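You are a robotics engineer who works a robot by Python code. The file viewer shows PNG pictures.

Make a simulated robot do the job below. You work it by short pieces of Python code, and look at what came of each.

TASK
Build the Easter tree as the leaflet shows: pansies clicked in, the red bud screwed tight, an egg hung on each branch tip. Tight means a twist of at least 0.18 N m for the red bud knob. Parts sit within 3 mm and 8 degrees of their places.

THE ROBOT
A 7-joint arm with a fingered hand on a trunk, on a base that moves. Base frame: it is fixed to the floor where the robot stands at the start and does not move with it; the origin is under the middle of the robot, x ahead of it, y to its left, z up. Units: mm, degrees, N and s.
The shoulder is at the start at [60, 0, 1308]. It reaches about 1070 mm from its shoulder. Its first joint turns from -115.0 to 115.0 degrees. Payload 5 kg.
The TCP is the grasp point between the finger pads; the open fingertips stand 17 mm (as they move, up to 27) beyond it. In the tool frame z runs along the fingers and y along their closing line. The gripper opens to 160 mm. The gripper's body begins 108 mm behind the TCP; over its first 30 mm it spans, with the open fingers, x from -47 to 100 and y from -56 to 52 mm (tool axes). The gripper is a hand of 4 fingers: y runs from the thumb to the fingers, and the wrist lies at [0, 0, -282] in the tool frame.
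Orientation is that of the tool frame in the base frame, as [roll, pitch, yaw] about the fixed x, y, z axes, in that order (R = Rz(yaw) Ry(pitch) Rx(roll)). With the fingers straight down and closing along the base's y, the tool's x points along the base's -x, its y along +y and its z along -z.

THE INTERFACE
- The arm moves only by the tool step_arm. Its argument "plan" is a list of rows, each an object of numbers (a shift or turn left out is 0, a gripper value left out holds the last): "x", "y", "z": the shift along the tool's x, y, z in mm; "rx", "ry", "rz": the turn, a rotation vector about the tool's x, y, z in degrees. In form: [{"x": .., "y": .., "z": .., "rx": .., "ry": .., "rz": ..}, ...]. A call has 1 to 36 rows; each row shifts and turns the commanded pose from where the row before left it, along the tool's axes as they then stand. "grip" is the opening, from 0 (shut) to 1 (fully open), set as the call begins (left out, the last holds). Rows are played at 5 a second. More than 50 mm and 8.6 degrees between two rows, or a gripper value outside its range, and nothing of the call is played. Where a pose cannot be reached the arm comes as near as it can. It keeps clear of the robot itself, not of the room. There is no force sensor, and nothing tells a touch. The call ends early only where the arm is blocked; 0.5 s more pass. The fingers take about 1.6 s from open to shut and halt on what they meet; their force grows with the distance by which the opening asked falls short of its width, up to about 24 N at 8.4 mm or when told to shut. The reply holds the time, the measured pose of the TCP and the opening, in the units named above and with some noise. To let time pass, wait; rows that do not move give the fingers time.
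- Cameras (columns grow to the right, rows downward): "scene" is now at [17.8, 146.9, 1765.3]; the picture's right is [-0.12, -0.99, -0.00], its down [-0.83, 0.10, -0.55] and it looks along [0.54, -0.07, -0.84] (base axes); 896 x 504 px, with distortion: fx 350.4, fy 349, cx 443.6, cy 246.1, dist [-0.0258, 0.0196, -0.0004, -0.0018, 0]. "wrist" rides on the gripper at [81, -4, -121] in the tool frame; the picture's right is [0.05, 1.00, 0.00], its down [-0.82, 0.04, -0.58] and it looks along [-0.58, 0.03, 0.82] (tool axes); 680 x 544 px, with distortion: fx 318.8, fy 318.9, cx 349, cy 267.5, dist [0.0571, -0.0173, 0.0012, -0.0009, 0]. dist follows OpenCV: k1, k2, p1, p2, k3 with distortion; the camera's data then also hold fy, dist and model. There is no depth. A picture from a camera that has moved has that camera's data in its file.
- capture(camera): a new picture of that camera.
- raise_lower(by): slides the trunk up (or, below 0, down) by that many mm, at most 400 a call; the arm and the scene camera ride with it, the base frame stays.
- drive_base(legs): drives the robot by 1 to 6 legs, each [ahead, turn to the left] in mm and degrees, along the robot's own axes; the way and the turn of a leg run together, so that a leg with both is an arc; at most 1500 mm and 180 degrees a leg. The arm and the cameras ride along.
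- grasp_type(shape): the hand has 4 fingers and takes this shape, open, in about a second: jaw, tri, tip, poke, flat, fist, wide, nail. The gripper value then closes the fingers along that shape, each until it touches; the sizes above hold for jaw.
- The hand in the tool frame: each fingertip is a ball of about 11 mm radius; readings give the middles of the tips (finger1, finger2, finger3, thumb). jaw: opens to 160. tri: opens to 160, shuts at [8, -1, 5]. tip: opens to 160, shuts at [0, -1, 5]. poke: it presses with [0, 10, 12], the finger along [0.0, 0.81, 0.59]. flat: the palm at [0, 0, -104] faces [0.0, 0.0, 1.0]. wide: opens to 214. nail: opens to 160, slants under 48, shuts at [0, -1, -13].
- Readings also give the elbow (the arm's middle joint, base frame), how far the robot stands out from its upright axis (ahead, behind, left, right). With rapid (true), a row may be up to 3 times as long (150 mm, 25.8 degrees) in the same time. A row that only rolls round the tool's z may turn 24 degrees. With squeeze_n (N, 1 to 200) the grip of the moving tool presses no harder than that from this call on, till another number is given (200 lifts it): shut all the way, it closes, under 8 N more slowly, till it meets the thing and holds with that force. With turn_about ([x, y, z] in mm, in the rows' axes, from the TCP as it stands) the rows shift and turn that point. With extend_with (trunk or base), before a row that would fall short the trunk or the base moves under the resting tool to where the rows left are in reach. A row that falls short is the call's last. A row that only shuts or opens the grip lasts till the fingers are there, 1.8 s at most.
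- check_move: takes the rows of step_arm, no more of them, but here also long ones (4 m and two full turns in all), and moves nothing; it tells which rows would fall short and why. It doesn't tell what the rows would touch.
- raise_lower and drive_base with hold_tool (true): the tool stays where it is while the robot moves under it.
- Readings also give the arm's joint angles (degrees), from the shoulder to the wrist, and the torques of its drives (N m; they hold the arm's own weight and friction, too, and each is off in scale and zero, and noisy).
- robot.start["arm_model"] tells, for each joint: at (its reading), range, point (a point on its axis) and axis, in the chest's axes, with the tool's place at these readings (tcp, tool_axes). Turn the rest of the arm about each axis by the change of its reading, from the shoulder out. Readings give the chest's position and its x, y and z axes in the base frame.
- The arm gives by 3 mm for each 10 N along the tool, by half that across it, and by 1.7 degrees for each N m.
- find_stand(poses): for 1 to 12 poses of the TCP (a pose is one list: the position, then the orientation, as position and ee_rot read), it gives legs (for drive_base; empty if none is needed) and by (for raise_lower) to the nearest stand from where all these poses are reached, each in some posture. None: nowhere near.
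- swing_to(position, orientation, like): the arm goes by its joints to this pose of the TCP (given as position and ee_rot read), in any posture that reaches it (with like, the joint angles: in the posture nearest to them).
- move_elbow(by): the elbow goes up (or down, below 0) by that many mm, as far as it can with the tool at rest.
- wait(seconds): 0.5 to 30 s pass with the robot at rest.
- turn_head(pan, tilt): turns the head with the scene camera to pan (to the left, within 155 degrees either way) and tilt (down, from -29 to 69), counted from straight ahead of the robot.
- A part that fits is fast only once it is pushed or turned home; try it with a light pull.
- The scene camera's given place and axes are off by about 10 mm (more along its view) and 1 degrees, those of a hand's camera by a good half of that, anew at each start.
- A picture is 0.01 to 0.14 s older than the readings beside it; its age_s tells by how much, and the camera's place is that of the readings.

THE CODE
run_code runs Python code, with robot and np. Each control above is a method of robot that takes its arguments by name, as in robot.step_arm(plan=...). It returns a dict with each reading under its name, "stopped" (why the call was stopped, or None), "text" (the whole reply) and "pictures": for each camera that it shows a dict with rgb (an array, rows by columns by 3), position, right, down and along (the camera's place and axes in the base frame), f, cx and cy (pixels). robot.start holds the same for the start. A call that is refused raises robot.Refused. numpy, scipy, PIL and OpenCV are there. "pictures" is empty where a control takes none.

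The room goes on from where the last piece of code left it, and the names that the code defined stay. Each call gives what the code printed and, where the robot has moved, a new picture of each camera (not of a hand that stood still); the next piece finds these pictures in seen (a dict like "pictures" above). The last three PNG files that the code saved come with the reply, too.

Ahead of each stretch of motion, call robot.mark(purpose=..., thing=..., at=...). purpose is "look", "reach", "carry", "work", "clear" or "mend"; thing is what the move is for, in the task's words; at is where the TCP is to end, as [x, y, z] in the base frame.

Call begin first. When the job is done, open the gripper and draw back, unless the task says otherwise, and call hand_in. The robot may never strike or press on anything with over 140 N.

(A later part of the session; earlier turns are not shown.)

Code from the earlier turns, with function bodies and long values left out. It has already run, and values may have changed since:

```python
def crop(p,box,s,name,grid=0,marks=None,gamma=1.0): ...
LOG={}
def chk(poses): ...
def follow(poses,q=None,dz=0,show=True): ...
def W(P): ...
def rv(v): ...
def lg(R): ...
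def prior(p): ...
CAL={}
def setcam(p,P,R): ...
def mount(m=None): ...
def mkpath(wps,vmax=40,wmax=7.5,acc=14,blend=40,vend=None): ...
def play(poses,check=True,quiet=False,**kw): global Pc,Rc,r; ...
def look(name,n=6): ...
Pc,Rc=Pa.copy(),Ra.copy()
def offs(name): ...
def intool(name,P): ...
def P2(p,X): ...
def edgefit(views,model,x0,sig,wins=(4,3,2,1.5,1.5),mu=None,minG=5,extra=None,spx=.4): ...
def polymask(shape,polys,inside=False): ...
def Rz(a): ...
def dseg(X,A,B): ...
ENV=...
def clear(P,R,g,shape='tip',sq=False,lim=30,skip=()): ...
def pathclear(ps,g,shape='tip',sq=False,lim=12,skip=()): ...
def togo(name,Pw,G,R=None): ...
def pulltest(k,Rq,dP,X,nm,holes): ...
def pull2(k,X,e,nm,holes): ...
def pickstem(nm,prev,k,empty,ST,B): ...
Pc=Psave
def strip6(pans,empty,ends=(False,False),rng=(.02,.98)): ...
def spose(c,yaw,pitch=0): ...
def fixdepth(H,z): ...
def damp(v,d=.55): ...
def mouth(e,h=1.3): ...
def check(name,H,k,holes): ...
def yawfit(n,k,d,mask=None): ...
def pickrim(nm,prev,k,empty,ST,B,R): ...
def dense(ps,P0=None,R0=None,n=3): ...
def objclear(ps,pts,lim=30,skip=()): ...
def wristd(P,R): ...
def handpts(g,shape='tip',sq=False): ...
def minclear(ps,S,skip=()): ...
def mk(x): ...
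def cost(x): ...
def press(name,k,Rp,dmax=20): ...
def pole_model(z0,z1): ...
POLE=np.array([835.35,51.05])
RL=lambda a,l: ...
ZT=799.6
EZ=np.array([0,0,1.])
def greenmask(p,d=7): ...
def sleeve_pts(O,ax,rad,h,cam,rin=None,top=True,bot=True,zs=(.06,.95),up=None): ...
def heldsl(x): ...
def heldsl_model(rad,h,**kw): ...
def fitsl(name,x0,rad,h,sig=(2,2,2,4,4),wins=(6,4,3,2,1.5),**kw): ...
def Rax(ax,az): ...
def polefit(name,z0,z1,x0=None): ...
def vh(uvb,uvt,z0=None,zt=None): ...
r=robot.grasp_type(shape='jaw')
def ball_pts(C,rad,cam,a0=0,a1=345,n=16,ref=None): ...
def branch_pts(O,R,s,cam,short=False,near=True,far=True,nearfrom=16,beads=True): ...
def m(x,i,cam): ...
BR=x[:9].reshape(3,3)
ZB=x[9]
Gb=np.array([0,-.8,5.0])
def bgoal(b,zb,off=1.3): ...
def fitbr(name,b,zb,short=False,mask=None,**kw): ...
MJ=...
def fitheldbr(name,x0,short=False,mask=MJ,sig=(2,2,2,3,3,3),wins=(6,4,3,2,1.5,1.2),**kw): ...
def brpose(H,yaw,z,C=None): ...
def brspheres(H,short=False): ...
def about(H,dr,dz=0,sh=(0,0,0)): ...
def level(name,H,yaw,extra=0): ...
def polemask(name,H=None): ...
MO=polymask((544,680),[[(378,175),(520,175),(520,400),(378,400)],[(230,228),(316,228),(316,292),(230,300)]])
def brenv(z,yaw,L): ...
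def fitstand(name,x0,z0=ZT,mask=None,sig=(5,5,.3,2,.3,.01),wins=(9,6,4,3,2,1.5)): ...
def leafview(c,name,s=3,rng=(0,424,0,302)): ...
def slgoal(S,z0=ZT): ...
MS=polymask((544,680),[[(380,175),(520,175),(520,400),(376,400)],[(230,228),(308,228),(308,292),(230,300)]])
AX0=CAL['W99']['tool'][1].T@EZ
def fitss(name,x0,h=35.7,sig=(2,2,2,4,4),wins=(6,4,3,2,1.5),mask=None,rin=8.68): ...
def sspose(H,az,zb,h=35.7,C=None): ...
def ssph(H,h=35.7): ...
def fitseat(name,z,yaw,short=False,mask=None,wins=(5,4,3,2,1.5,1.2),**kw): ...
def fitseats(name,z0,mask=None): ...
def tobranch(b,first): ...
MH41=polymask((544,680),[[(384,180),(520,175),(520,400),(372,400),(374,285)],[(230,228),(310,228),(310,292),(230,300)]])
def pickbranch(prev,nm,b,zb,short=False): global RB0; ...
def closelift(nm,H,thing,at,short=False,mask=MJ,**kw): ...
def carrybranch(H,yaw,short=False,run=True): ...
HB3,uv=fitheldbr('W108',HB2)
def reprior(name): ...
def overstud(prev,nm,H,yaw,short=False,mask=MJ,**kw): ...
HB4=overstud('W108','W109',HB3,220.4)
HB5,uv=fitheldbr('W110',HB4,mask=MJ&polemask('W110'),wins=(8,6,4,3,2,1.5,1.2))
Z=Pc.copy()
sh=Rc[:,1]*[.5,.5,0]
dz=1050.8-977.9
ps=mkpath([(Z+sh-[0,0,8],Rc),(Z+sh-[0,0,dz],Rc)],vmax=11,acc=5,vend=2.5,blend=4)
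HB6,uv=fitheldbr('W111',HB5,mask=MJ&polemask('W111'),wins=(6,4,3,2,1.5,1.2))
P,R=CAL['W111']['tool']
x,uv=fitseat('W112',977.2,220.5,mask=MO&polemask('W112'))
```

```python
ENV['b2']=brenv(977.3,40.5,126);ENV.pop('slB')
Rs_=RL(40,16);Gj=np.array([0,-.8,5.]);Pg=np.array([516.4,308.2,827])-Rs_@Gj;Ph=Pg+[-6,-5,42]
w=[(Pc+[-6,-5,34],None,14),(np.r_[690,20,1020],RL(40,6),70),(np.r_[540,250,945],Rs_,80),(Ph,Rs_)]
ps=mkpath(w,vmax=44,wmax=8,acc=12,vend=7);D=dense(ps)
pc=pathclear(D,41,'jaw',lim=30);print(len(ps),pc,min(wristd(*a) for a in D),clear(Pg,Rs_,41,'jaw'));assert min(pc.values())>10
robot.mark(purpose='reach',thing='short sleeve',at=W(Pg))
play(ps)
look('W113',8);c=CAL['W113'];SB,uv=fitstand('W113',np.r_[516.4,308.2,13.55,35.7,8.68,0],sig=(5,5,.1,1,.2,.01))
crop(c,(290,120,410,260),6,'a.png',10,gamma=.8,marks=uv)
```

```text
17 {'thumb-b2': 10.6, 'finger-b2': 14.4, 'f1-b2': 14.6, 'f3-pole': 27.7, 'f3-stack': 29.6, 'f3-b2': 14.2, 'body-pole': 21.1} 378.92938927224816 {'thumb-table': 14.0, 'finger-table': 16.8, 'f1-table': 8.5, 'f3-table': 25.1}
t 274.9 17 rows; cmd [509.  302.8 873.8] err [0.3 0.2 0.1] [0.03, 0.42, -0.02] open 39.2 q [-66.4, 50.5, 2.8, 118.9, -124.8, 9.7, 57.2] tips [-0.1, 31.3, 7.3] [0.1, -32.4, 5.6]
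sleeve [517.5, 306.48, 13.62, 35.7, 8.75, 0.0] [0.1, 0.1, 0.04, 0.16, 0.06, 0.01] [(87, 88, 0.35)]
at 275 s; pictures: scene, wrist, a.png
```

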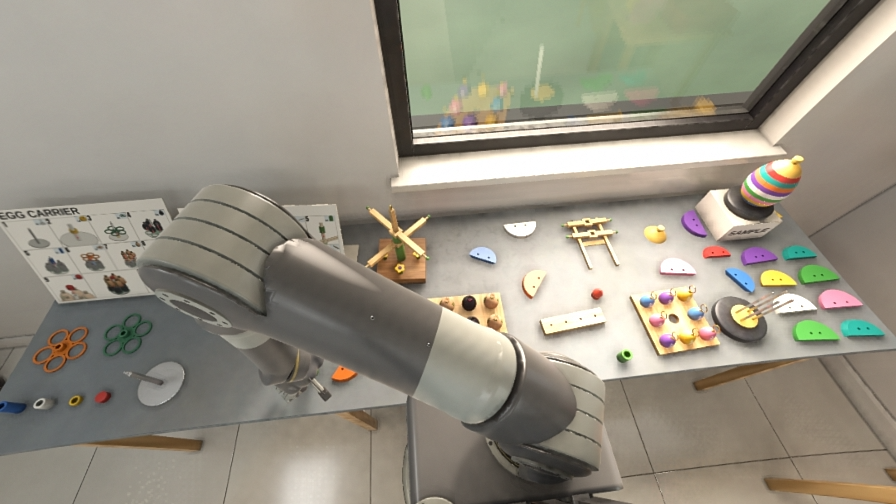

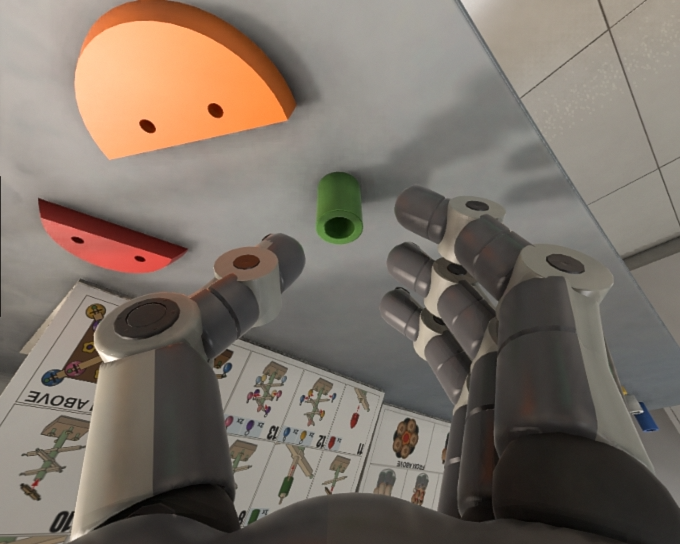

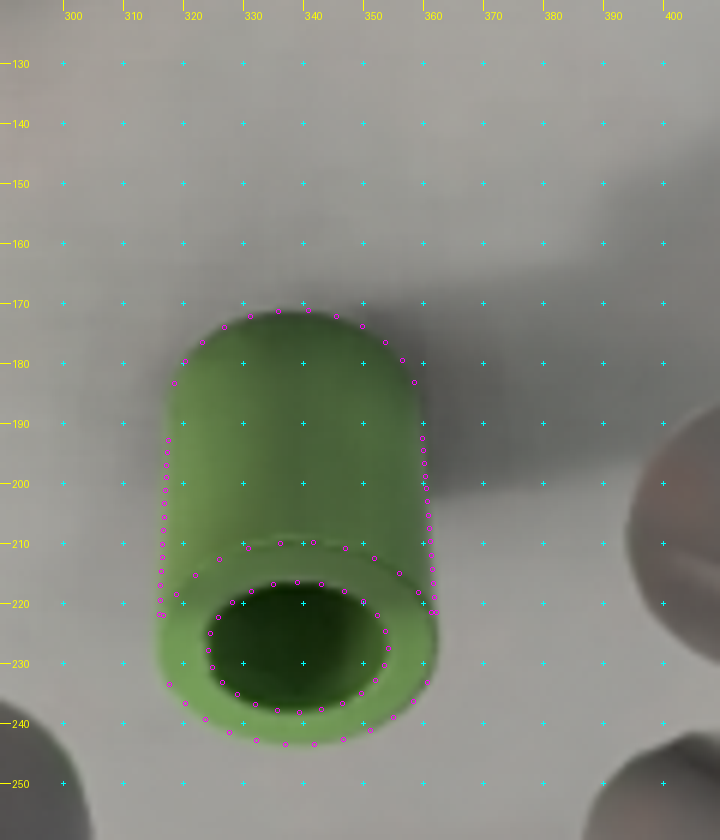

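```python
def slgoal(S,z0=ZT): return np.r_[S[:2],z0+S[5]+S[3]-8.5]
def picksleeve(prev,nm,S,at):
    global AX0
    Pg=togo(prev,slgoal(S),Gj);az=np.degrees(np.arctan2(Rc[1,2],Rc[0,2]))
    ps=mkpath([(Pg+Rz(az)@[-2,0,15],Rc),(Pg,Rc)],vmax=13,acc=6,vend=3,blend=10);play(ps,squeeze_n=6)
    look(nm+'a',8);S2,uv=fitstand(nm+'a',S,mask=MS,sig=(2,2,.05,.2,.1,1),wins=(5,4,3,2,1.5));e=intool(nm+'a',slgoal(S2))-Gj;print('off',e);assert np.abs(e).max()<2.5
    AX0=CAL[nm+'a']['tool'][1].T@EZ;H=np.r_[intool(nm+'a',np.r_[S2[:2],ZT+S2[5]+S2[3]]),0,0];print(H)
    play([(Pc,Rc)],grip=18/160,squeeze_n=6);print(r['fingertips'])
    robot.mark(purpose='carry',thing='short sleeve',at=W(at))
    Z=Pc.copy();play([(Z+[0,0,d],Rc) for d in (0,2,7,15,25)]);print(r['fingertips'])
    look(nm+'b',8);H,uv=fitss(nm+'b',H,mask=MF2)
    crop(LOG[nm+'b'],(280,170,430,330),6,'a.png',10,gamma=.8,marks=uv);return H
MF2=polymask((544,680),[[(362,178),(420,180),(420,245),(372,236),(362,218)]])
HS1=picksleeve('W113','W114',SB,[*POLE,1015])
```

```text
t 276.7 7 rows; cmd [515.8 306.3 831.6] err [-0.2  0.7 -0.4] [0.03, 0.42, -0.02] open 39.2 q [-62.4, 57.1, 6.3, 114.9, -130.6, 13.9, 58.2] tips [-0.1, 31.3, 7.3] [0.1, -32.4, 5.6]
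sleeve [517.17, 305.87, 13.66, 35.53, 8.73, 0.27] [0.28, 0.26, 0.04, 0.14, 0.05, 0.39] [(88, 88, 0.29)]
off [ 0.9 -0.5 -0.5]
[-1.4 -0.9 -3.7  0.   0. ]
t 278.2 1 rows; cmd [515.8 306.3 831.6] err [-0.2  0.5 -0.3] [0.03, 0.42, -0.02] open 23.7 q [-62.4, 57.1, 6.4, 115.0, -130.7, 13.9, 58.1] tips [-0.2, 23.5, 7.0] [-0.7, -22.6, 3.2]
[[30.4, 19.3, 6.4], [-0.2, 23.5, 7.0], [-29.9, 21.0, 4.9], [-0.7, -22.6, 3.2]]
t 279.9 5 rows; cmd [515.8 306.3 856.6] err [ 0.3 -0.3 -0.8] [0.03, 0.42, -0.02] open 23.0 q [-64.7, 53.2, 3.9, 116.7, -126.3, 10.7, 56.8] tips [-0.2, 23.5, 7.0] [-0.7, -22.6, 3.2]
[[30.4, 19.3, 6.4], [-0.2, 23.5, 7.0], [-30.0, 19.7, 5.0], [-0.7, -22.6, 3.2]]
held [-1.49, -1.73, -2.91, -6.49, -1.52] [0.31, 0.08, 0.44, 0.41, 0.31] [(41, 88, 0.73)] lean [3.0, -5.7] bottom [516.1, 308.9, 824.3]
at 280 s; pictures: scene, wrist, a.png
```

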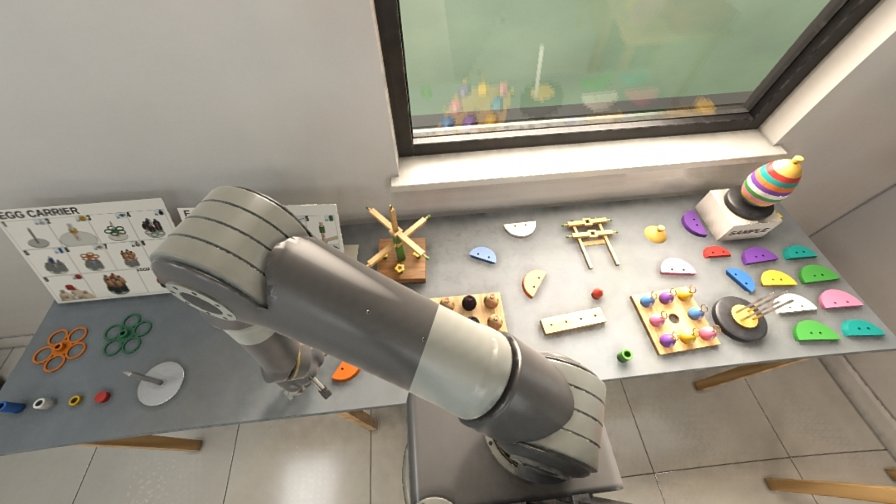

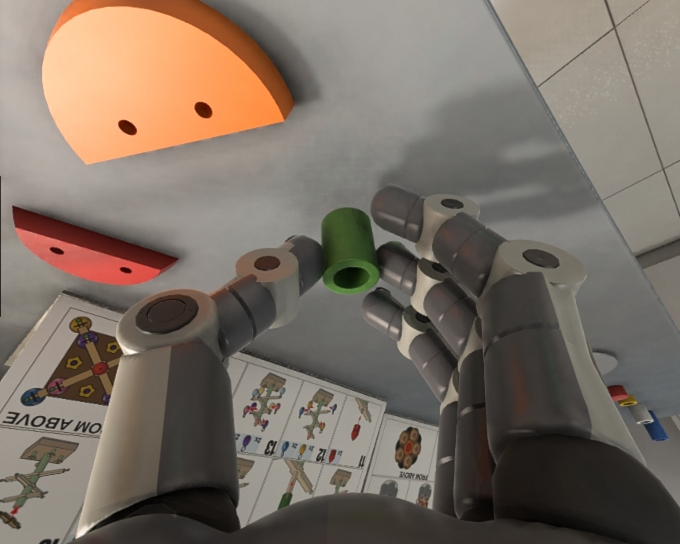

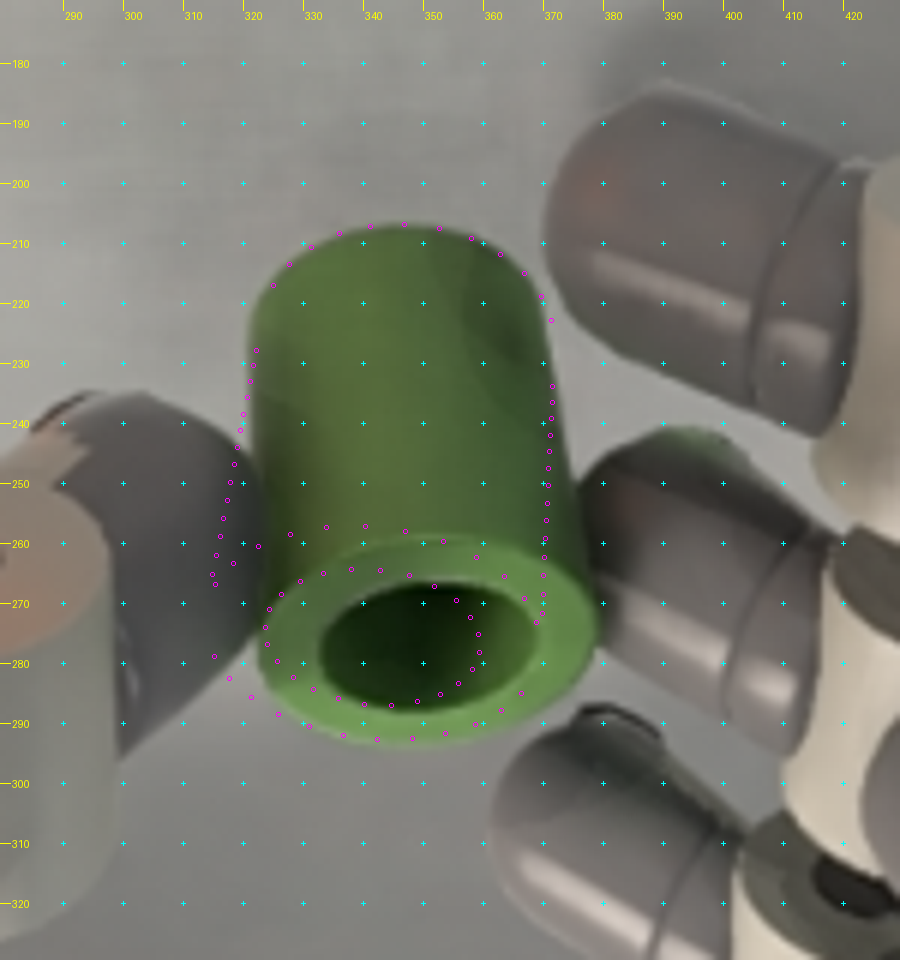

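```python
HS1,uv=fitss('W114b',[-1.4,2.6,-3.7,3,0],mask=MF2)
crop(LOG['W114b'],(280,170,430,330),6,'a.png',10,gamma=.8,marks=uv)
```

```text
held [-1.59, 2.8, -3.65, 2.61, 0.03] [0.21, 0.06, 0.3, 0.28, 0.22] [(57, 88, 0.28)] lean [-1.6, 2.0] bottom [515.9, 307.4, 825.1]
at 280 s; pictures: a.png
```

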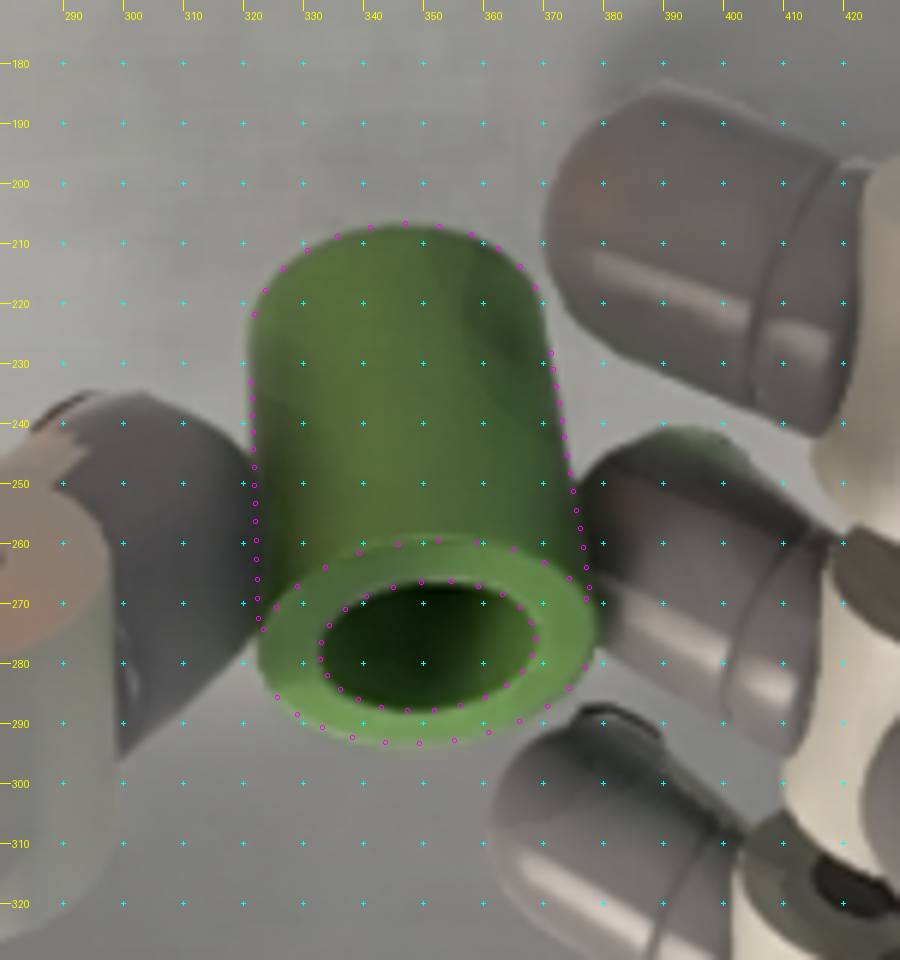

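```python
Ph,Rh=sspose(HS1,40.5,1094+9)
w=[(Pc+[25,-15,75],None,50),(np.r_[735,140,1125],Rh,90),(Ph+[-24,18,12],Rh,20),(Ph,Rh)]
ps=mkpath(w,vmax=44,wmax=7,acc=12,vend=6);D=dense(ps);pc=pathclear(D,20,'jaw',lim=35);print(pc,objclear(D,ssph(HS1)),min(wristd(*a) for a in D))
dn=[(Ph-[0,0,d],Rh) for d in np.linspace(0,1103-983.4,12)];print(pathclear(dn,26,'jaw',lim=25))
assert min(pc.values())>12
play(ps)
look('W115',8);HS2,uv=fitss('W115',HS1,mask=MF2)
def polelat(name,H,z0,z1):
    "pole axis minus the sleeve's bottom centre, across and along the view"
    c=dict(CAL[name]);c['mask']=polymask((544,680),[[(300,200),(372,200),(372,178),(460,178),(460,400),(300,400)]]);P,R=c['tool'];lat=R[:,1]*[1,1,0];lat/=np.linalg.norm(lat)
    m=lambda x,i,cam:pole_model([z0],[z1])(np.r_[POLE+lat[:2]*x[0],40.5,x[1]],0,cam)
    x,sd,UV,st=edgefit([c],m,[0,11.8],[2,.2],wins=(4,3,2,1.5),minG=4);T,ax=heldsl(H);B=P+R@(T-ax*35.7)
    d=np.r_[POLE+lat[:2]*x[0]-B[:2],0];print('pole shift',np.round(x,2).tolist(),st,'pole - sleeve',np.round(d,2).tolist());return d,UV[0]
d,uv2=polelat('W115',HS2,1030,1072)
c=CAL['W115'];crop(c,(290,120,410,310),6,'a.png',10,gamma=.8,marks=np.vstack([uv,uv2,P2(c,np.array([[*POLE,z] for z in(1080,1093.5)]))]))
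```

```text
{'f1-table': 34.8, 'thumb-pole': 28.7, 'finger-pole': 30.0, 'f1-pole': 32.4} {'table': 24.4, 'pole': 6.0} 424.65120667720055
{'thumb-pole': 8.0, 'finger-pole': 3.7, 'f1-pole': 16.6, 'f3-pole': 18.4, 'f1-b2': 15.1, 'thumb-b2': 15.6, 'finger-b2': 17.8}
t 284.0 18 rows; cmd [ 835.8   48.6 1134.5] err [ 1.5 -0.6 -1.3] [-0.21, 0.26, -0.01] open 23.3 q [-52.5, 28.8, -41.4, 110.9, -125.8, -44.9, 64.6] tips [-0.7, 23.1, 6.7] [-0.7, -22.6, 3.2]
held [-1.25, 2.56, -4.46, 2.3, -0.51] [0.21, 0.05, 0.29, 0.27, 0.22] [(57, 88, 0.27)] lean [-0.2, -0.3] bottom [836.3, 50.4, 1103.0]
pole shift [-0.04, 11.97] [(28, 30, 0.18)] pole - sleeve [-0.96, 0.57, 0.0]
at 284 s; pictures: scene, wrist, a.png
```

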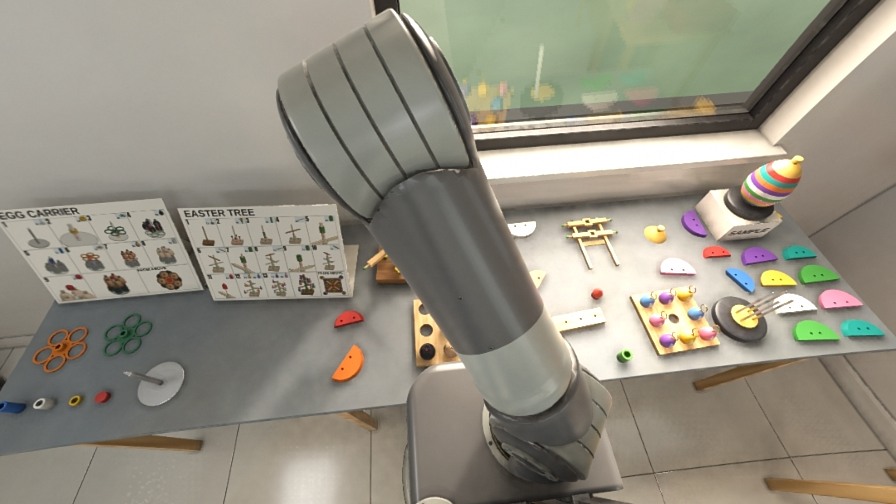

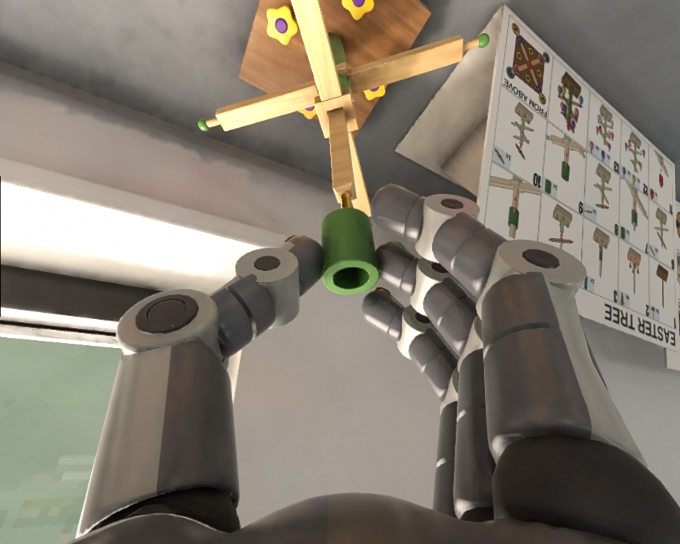

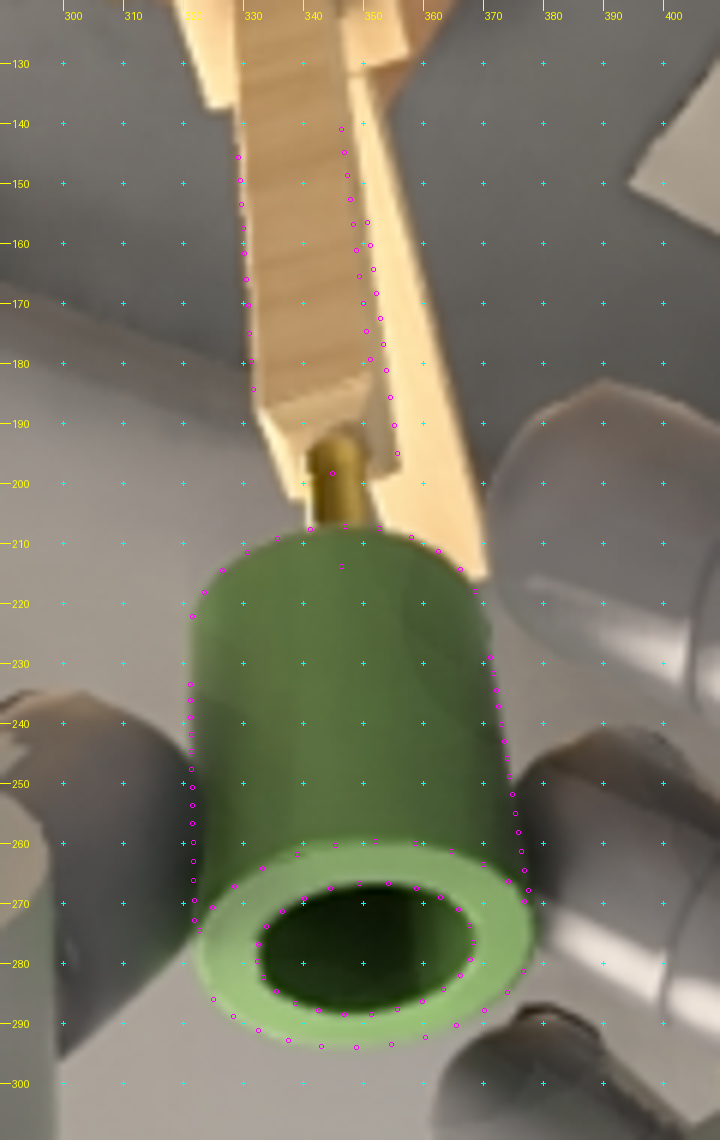

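```python
def threadsleeve(prev,nm,H,d,seat,zmid=1055):
    P,R=CAL[prev]['tool'];T,ax=heldsl(H);zb=(P+R@(T-ax*35.7))[2];Z=Pc+d*.7
    ps=mkpath([(Z+[0,0,-10],Rc),(Z+[0,0,zmid-zb],Rc)],vmax=9,acc=6,vend=5,blend=5);play(ps)
    mk_=MF2&polymask((544,680),[[(332,262),(368,262),(368,330),(332,330)]])
    look(nm+'a',8);H2,uv=fitss(nm+'a',H,mask=mk_);crop(CAL[nm+'a'],(290,130,420,350),4,'a.png',10,gamma=.8,marks=uv)
    assert np.abs(H2[:3]-H[:3]).max()<2.2 and np.abs(H2[3:]-H[3:]).max()<4
    P,R=CAL[nm+'a']['tool'];zb=(P+R@(T-ax*35.7))[2]
    ps=mkpath([(Pc+[0,0,seat+.6-zb],Rc)],vmax=14,acc=5,vend=2.5);play(ps)
    look(nm+'b',6);H2,uv=fitss(nm+'b',H2,mask=mk_);P,R=CAL[nm+'b']['tool'];T,ax=heldsl(H2);assert (P+R@(T-ax*35.7))[2]<seat+3.5
    robot.mark(purpose='clear',thing='short sleeve',at=W(Pc+[-45,-40,15]))
    play([(Pc,Rc)],grip=41/160,squeeze_n=12)
    look(nm+'c',6);x,uv=fitseats(nm+'c',seat);crop(CAL[nm+'c'],(230,130,460,310),4,'b.png',10,gamma=.8,marks=uv)
threadsleeve('W115','W116',HS2,d,983.3)
```

```text
t 285.6 7 rows; cmd [ 835.2   49.  1086.6] err [ 1.3 -0.5 -0.2] [-0.21, 0.26, -0.01] open 20.0 q [-49.0, 32.9, -37.2, 112.4, -120.8, -39.5, 57.1] tips [-0.7, 23.1, 6.7] [0.5, -23.0, 4.6]
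held [-1.09, 1.48, -4.42, -1.2, 1.95] [0.31, 0.07, 0.47, 0.31, 0.35] [(26, 88, 0.16)] lean [3.3, -2.5] bottom [833.0, 50.8, 1055.9]
t 288.0 10 rows; cmd [ 835.2   49.  1014.5] err [ 0.6 -1.  -0.6] [-0.18, 0.16, -0.01] open 21.2 q [-42.8, 39.6, -29.4, 112.9, -112.1, -31.7, 44.3] tips [0.0, 23.4, 6.5] [-0.3, -22.0, 4.1]
held [-1.28, 2.88, -5.92, 2.14, -0.34] [0.33, 0.08, 0.46, 0.33, 0.44] [(24, 88, 0.35)] lean [-0.1, -0.4] bottom [834.4, 50.1, 984.7]
t 289.2 1 rows; cmd [ 835.2   49.  1014.5] err [-0.8 -2.3 -1.2] [-0.21, 0.26, -0.01] open 40.1 q [-42.8, 39.7, -29.4, 112.9, -112.0, -31.7, 44.3] tips [0.3, 30.5, 5.4] [0.3, -33.6, 3.7]
sleeve on pole [834.72, 50.79, 984.52] [0.21, 0.13, 0.26] [(50, 64, 0.29)]
at 289 s; pictures: scene, wrist, a.png, b.png
```

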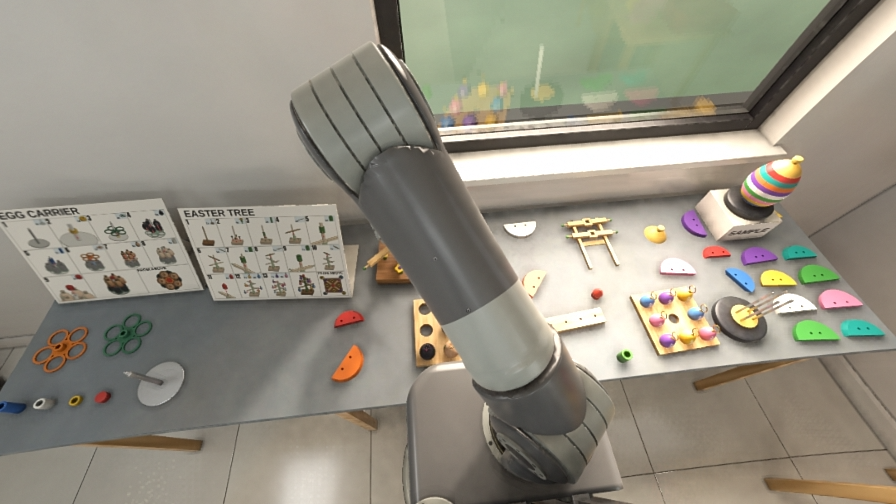

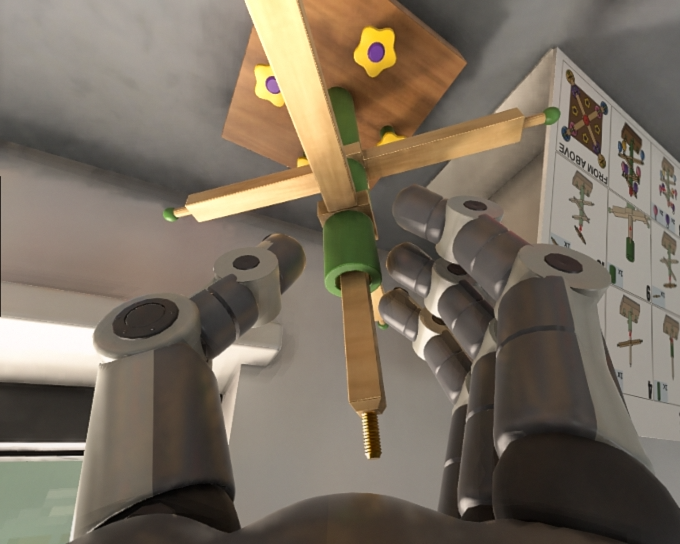

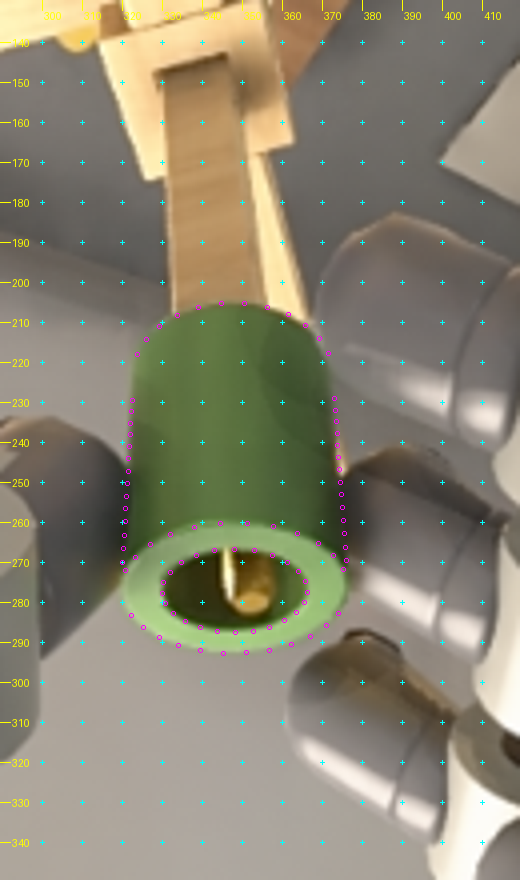

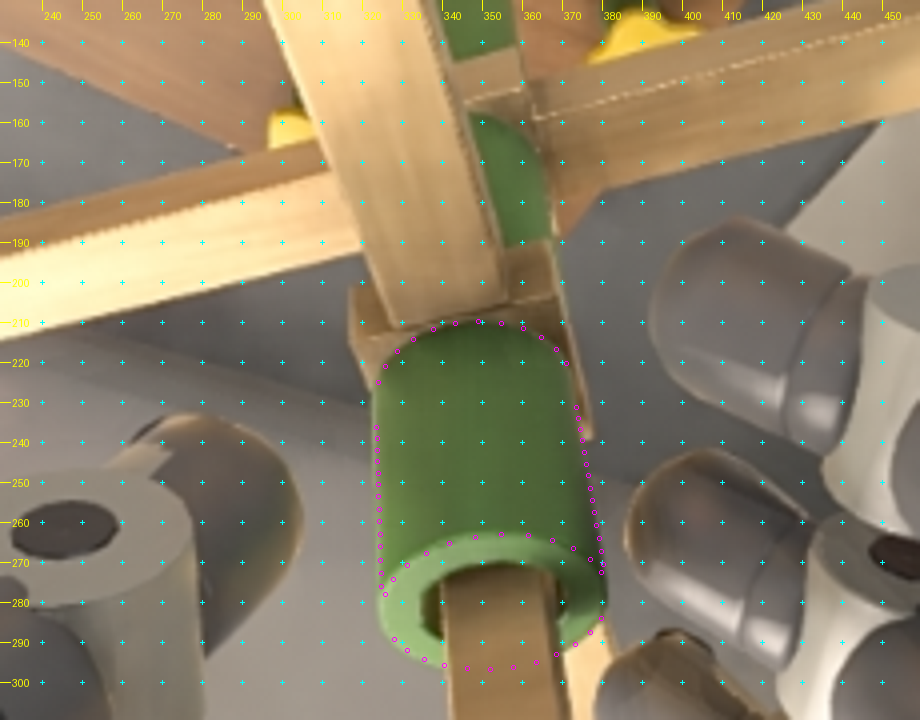

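```python
ENV['stack']=lambda X:dseg(X,[*POLE,835],[*POLE,1006])-13.5
DG=60.3;ZG=2.9
azt=np.degrees(np.arctan2(-Rc[1,0],-Rc[0,0]));print(azt)
ps=tobranch(BR[2],[(Pc+Rz(azt)@[-62,0,24],None,25),(np.r_[775,-140,1045],RL(10,12),80)]);D=dense(ps)
pc=pathclear(D[:15],41,'jaw',lim=25);print(len(ps),pc,pathclear(D[15:],41,'jaw',lim=30),min(wristd(*a) for a in D),chk(ps));follow(ps[3::4]+ps[-1:])
```

```text
21.678492273930402
23 {'thumb-pole': 14.2, 'thumb-stack': 8.4, 'thumb-b2': 18.3, 'finger-pole': 12.2, 'finger-stack': 6.3, 'finger-b2': 21.7, 'f1-pole': 24.2, 'f1-stack': 18.7, 'f1-b2': 21.6, 'f3-pole': 11.6, 'f3-stack': 13.5} {'thumb-rack': 7.2, 'finger-rack': 10.1, 'f1-rack': 9.0, 'f3-rack': 11.1, 'thumb-table': 29.6} 415.0172602702605 every row is in reach
[ 777.    -7.2 1039.8] [ -43.2   29.9  -32.2  125.8 -112.8  -28.1   39.1] 0.0 [ 480.6  -25.8 1626.8]
[ 787.  -175.7 1029.5] [ -31.6   33.7  -40.4  125.4 -112.5  -33.    44.7] 0.0 [ 522.1  -58.2 1613.2]
[ 821.2 -282.7  985.6] [ -22.    47.   -43.   114.7 -107.1  -38.9   69.2] 0.0 [ 595.2  -73.7 1551. ]
[ 853.1 -397.5  936.6] [ -10.2   61.7  -45.2   97.3 -105.5  -48.9  102.4] 0.0 [ 658.  -126.2 1467.1]
[ 867.3 -514.1  877.9] [   5.6   75.1  -44.6   75.8 -104.   -58.4  127.7] 0.0 [ 681.9 -226.1 1380.1]
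[ 867.7 -523.5  847.7] [   7.6   78.8  -43.7   72.2 -103.3  -57.4  128. ] 0.0 [ 683.4 -239.4 1355.2]
at 289 s; pictures: scene, wrist
```

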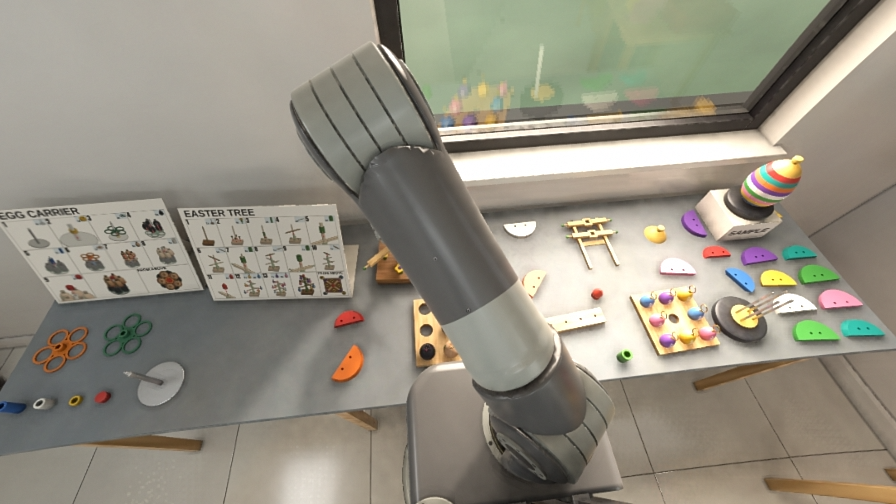

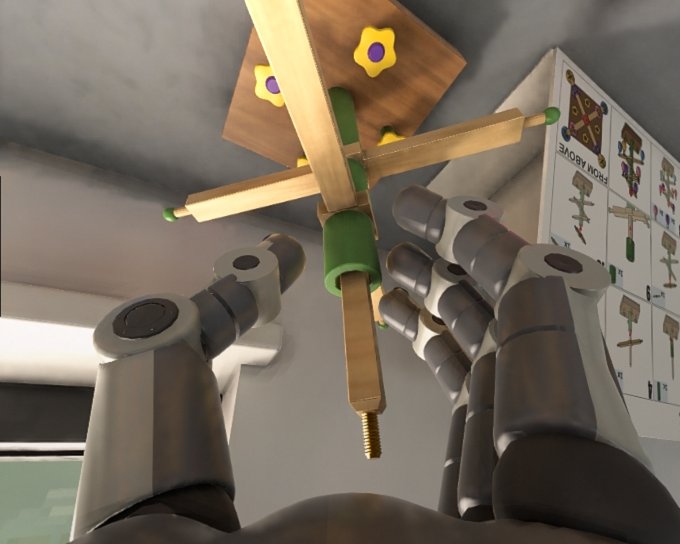

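```python
robot.mark(purpose='reach',thing='short branch',at=W(bgoal(BR[2],ZB)))
play(ps)
look('W117',8);b,zb,uv=fitbr('W117',BR[2],ZB,True,mask=MH41);print(intool('W117',bgoal(b,zb))-Gb)
crop(CAL['W117'],(230,100,480,460),2.6,'b.png',20,gamma=1.2,marks=uv)
assert abs(b[2]-92)<2 and abs(zb-816)<1.5
HB,e=pickbranch('W117','W118',b,zb,True)
```

```text
t 294.3 23 rows; cmd [ 867.7 -523.5  847.7] err [ 1.1 -0.7 -0.9] [0.09, 0.2, 0.05] open 40.5 q [7.3, 79.3, -44.5, 71.9, -102.5, -58.3, 128.4] tips [0.3, 30.5, 5.4] [0.3, -33.6, 3.7]
branch [870.82, -583.46, 90.73, 815.95] [0.04, 0.15, 0.04, 0.17] [(124, 124, 0.21)]
[ 2.1  0.1 23.1]
t 296.2 7 rows; cmd [ 868.6 -522.2  824.5] err [ 0.6 -0.9 -1.3] [-0.19, -0.13, -0.28] open 23.4 q [7.8, 81.7, -43.8, 70.5, -101.4, -56.5, 128.9] tips [-0.7, 23.6, 6.1] [-0.4, -23.7, 3.5]
branch [870.8, -583.76, 90.61, 816.5] [0.04, 0.18, 0.04, 0.16] [(94, 124, 0.27)]
off [-0.2  0.1 -0.7] [[30.2, 23.1, 6.7], [-0.7, 23.6, 6.1], [-29.4, 23.5, 6.0], [-0.4, -23.7, 3.5]]
at 296 s; pictures: scene, wrist, b.png, a.png
```

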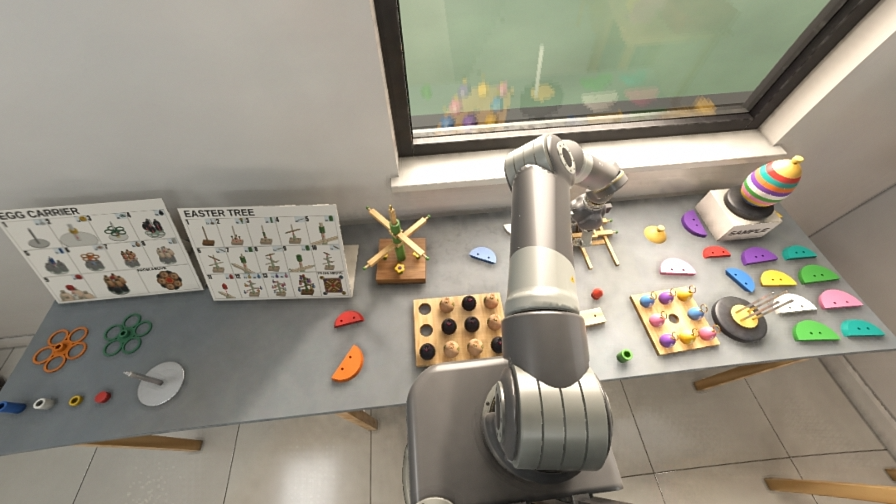

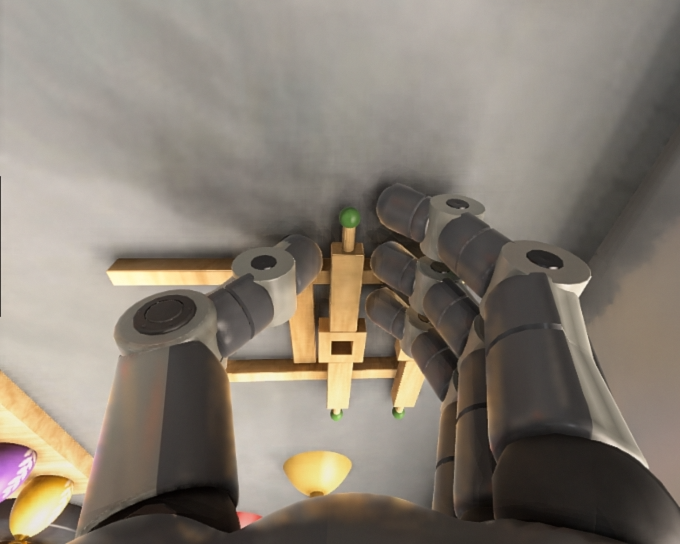

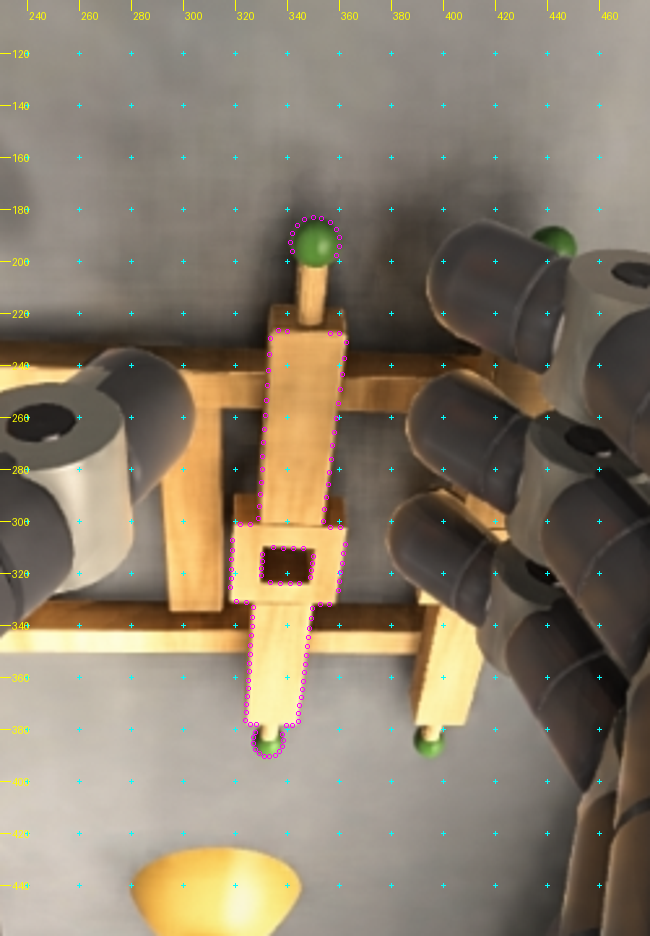

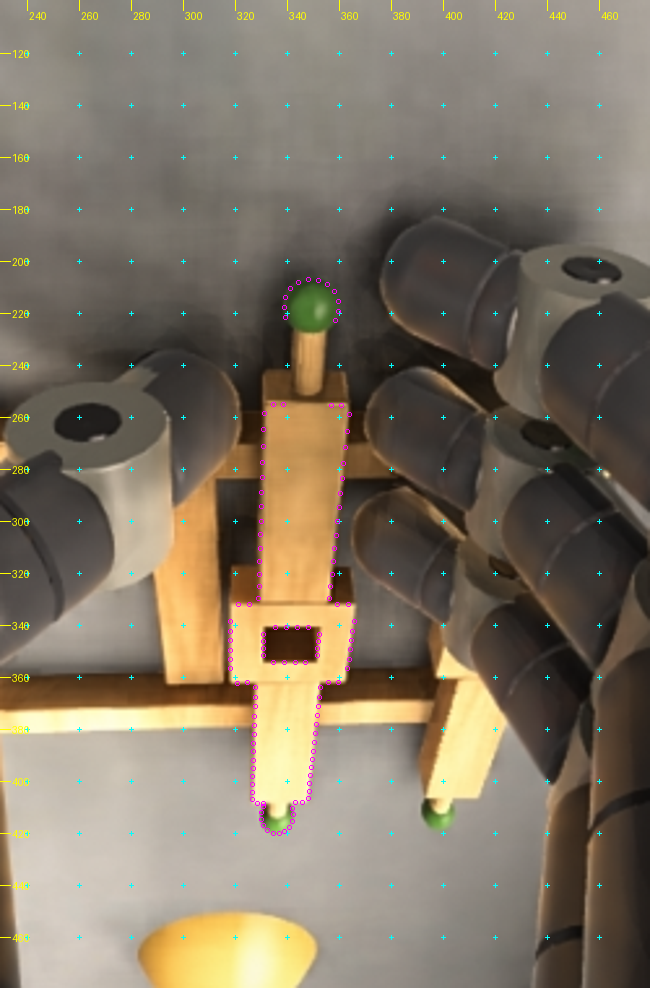

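```python
play([(Pc,Rc)],grip=0,squeeze_n=9);print(r['fingertips'])
look('W119',6);MJS=polymask((544,680),[[(350,175),(500,175),(500,400),(368,400),(364,332),(348,330)],[(250,228),(334,228),(334,292),(250,300)]])
HB1,uv=fitheldbr('W119',HB+[0,-2,0,0,0,0],True,mask=MJS,wins=(9,7,5,3,2,1.5,1.2),sig=(2,4,2,3,3,6))
crop(LOG['W119'],(270,170,430,440),4,'a.png',20,gamma=1.0,marks=uv)
```

```text
t 297.3 1 rows; cmd [ 868.6 -522.2  824.5] err [ 0.6 -0.9 -1.4] [-0.19, -0.03, -0.28] open 10.6 q [7.8, 81.7, -43.8, 70.4, -101.5, -56.5, 128.9] tips [0.0, 17.2, 6.9] [0.1, -19.9, 3.8]
[[30.4, 13.0, 6.4], [0.0, 17.2, 6.9], [-29.1, 13.9, 7.2], [0.1, -19.9, 3.8]]
held [-60.34, -3.35, 9.22, 0.64, 0.11, -2.17] [0.31, 0.05, 0.29, 0.45, 0.13, 0.05] [(95, 124, 0.2)] hub [866.9, -583.7, 816.5] roll,pitch,yaw [0.7, 0.1, 88.4]
at 297 s; pictures: scene, wrist, a.png
```

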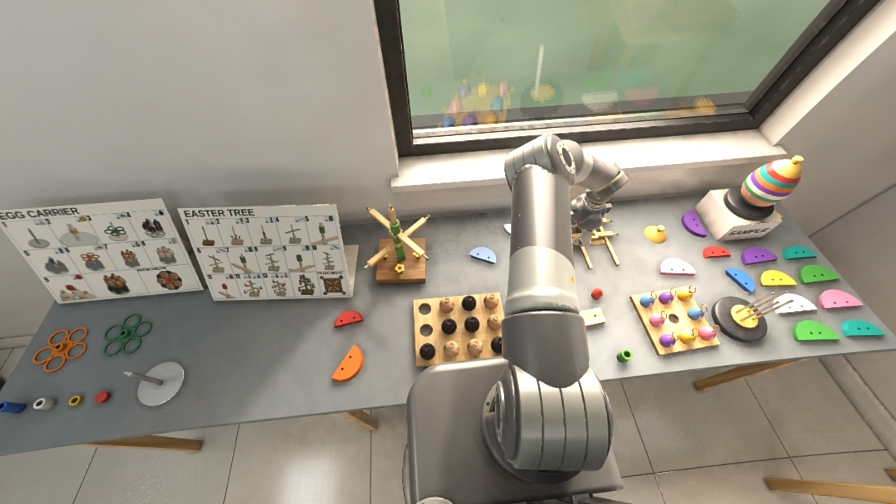

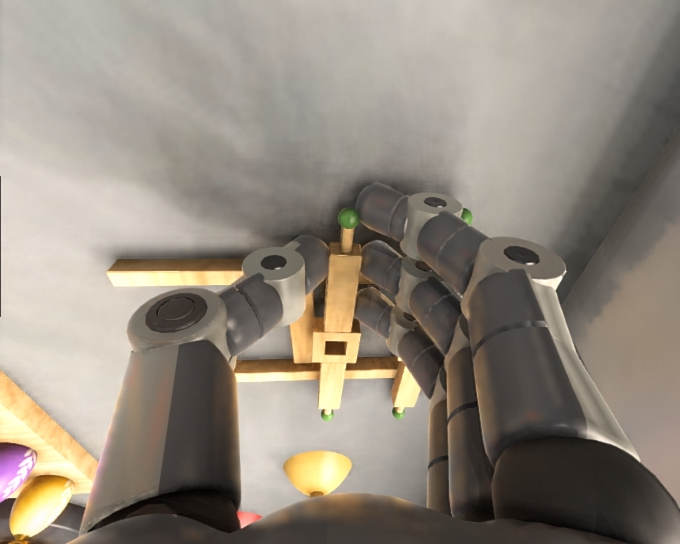

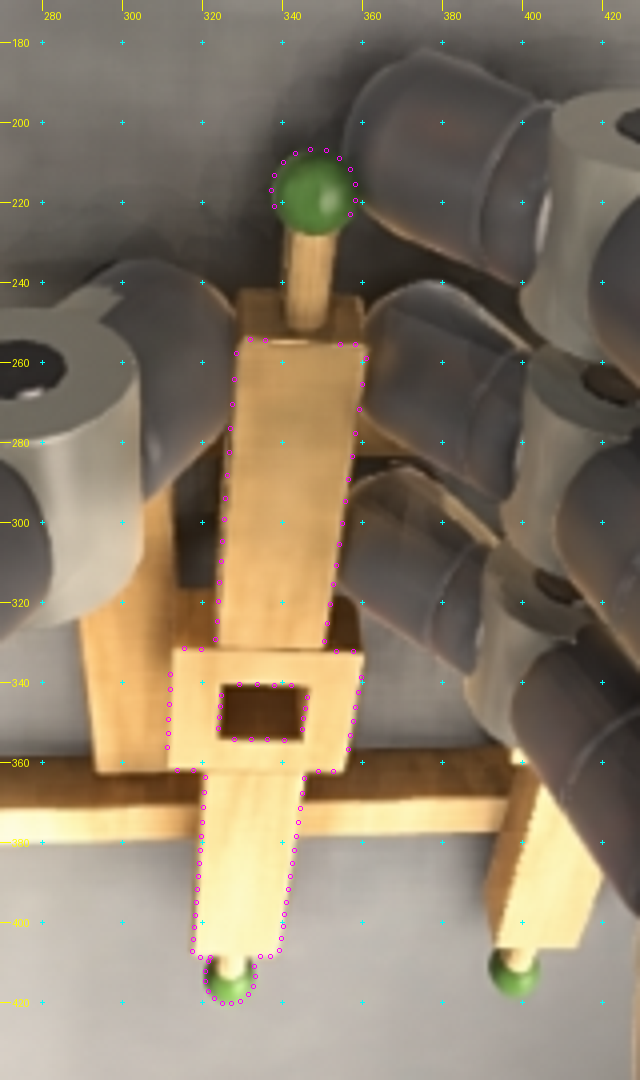

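```python
robot.mark(purpose='carry',thing='short branch',at=W([796,97,1033]))
Z=Pc.copy();play([(Z+[0,0,d],Rc) for d in (2,7,15,25)]);print(r['fingertips'])
look('W120',8);HB2,uv=fitheldbr('W120',HB1,True,mask=MJS,wins=(9,7,5,3,2,1.5,1.2),sig=(2,4,2,3,3,6))
crop(LOG['W120'],(270,170,430,440),4,'a.png',20,gamma=1.0,marks=uv)
```

```text
t 298.5 4 rows; cmd [ 868.6 -522.2  849.5] err [-0.7 -0.3 -1.4] [-0.19, -0.13, -0.28] open 9.6 q [7.0, 78.9, -44.6, 72.8, -101.8, -57.7, 128.8] tips [0.0, 17.2, 6.9] [0.5, -18.3, 3.2]
[[30.4, 13.0, 6.4], [0.0, 17.2, 6.9], [-29.6, 13.9, 8.2], [0.5, -18.3, 3.2]]
held [-61.0, -3.39, 9.87, 1.22, 0.02, -2.65] [0.33, 0.05, 0.31, 0.45, 0.13, 0.05] [(94, 124, 0.19)] hub [865.7, -584.3, 841.1] roll,pitch,yaw [1.3, 0.1, 87.9]
at 299 s; pictures: scene, wrist, a.png
```

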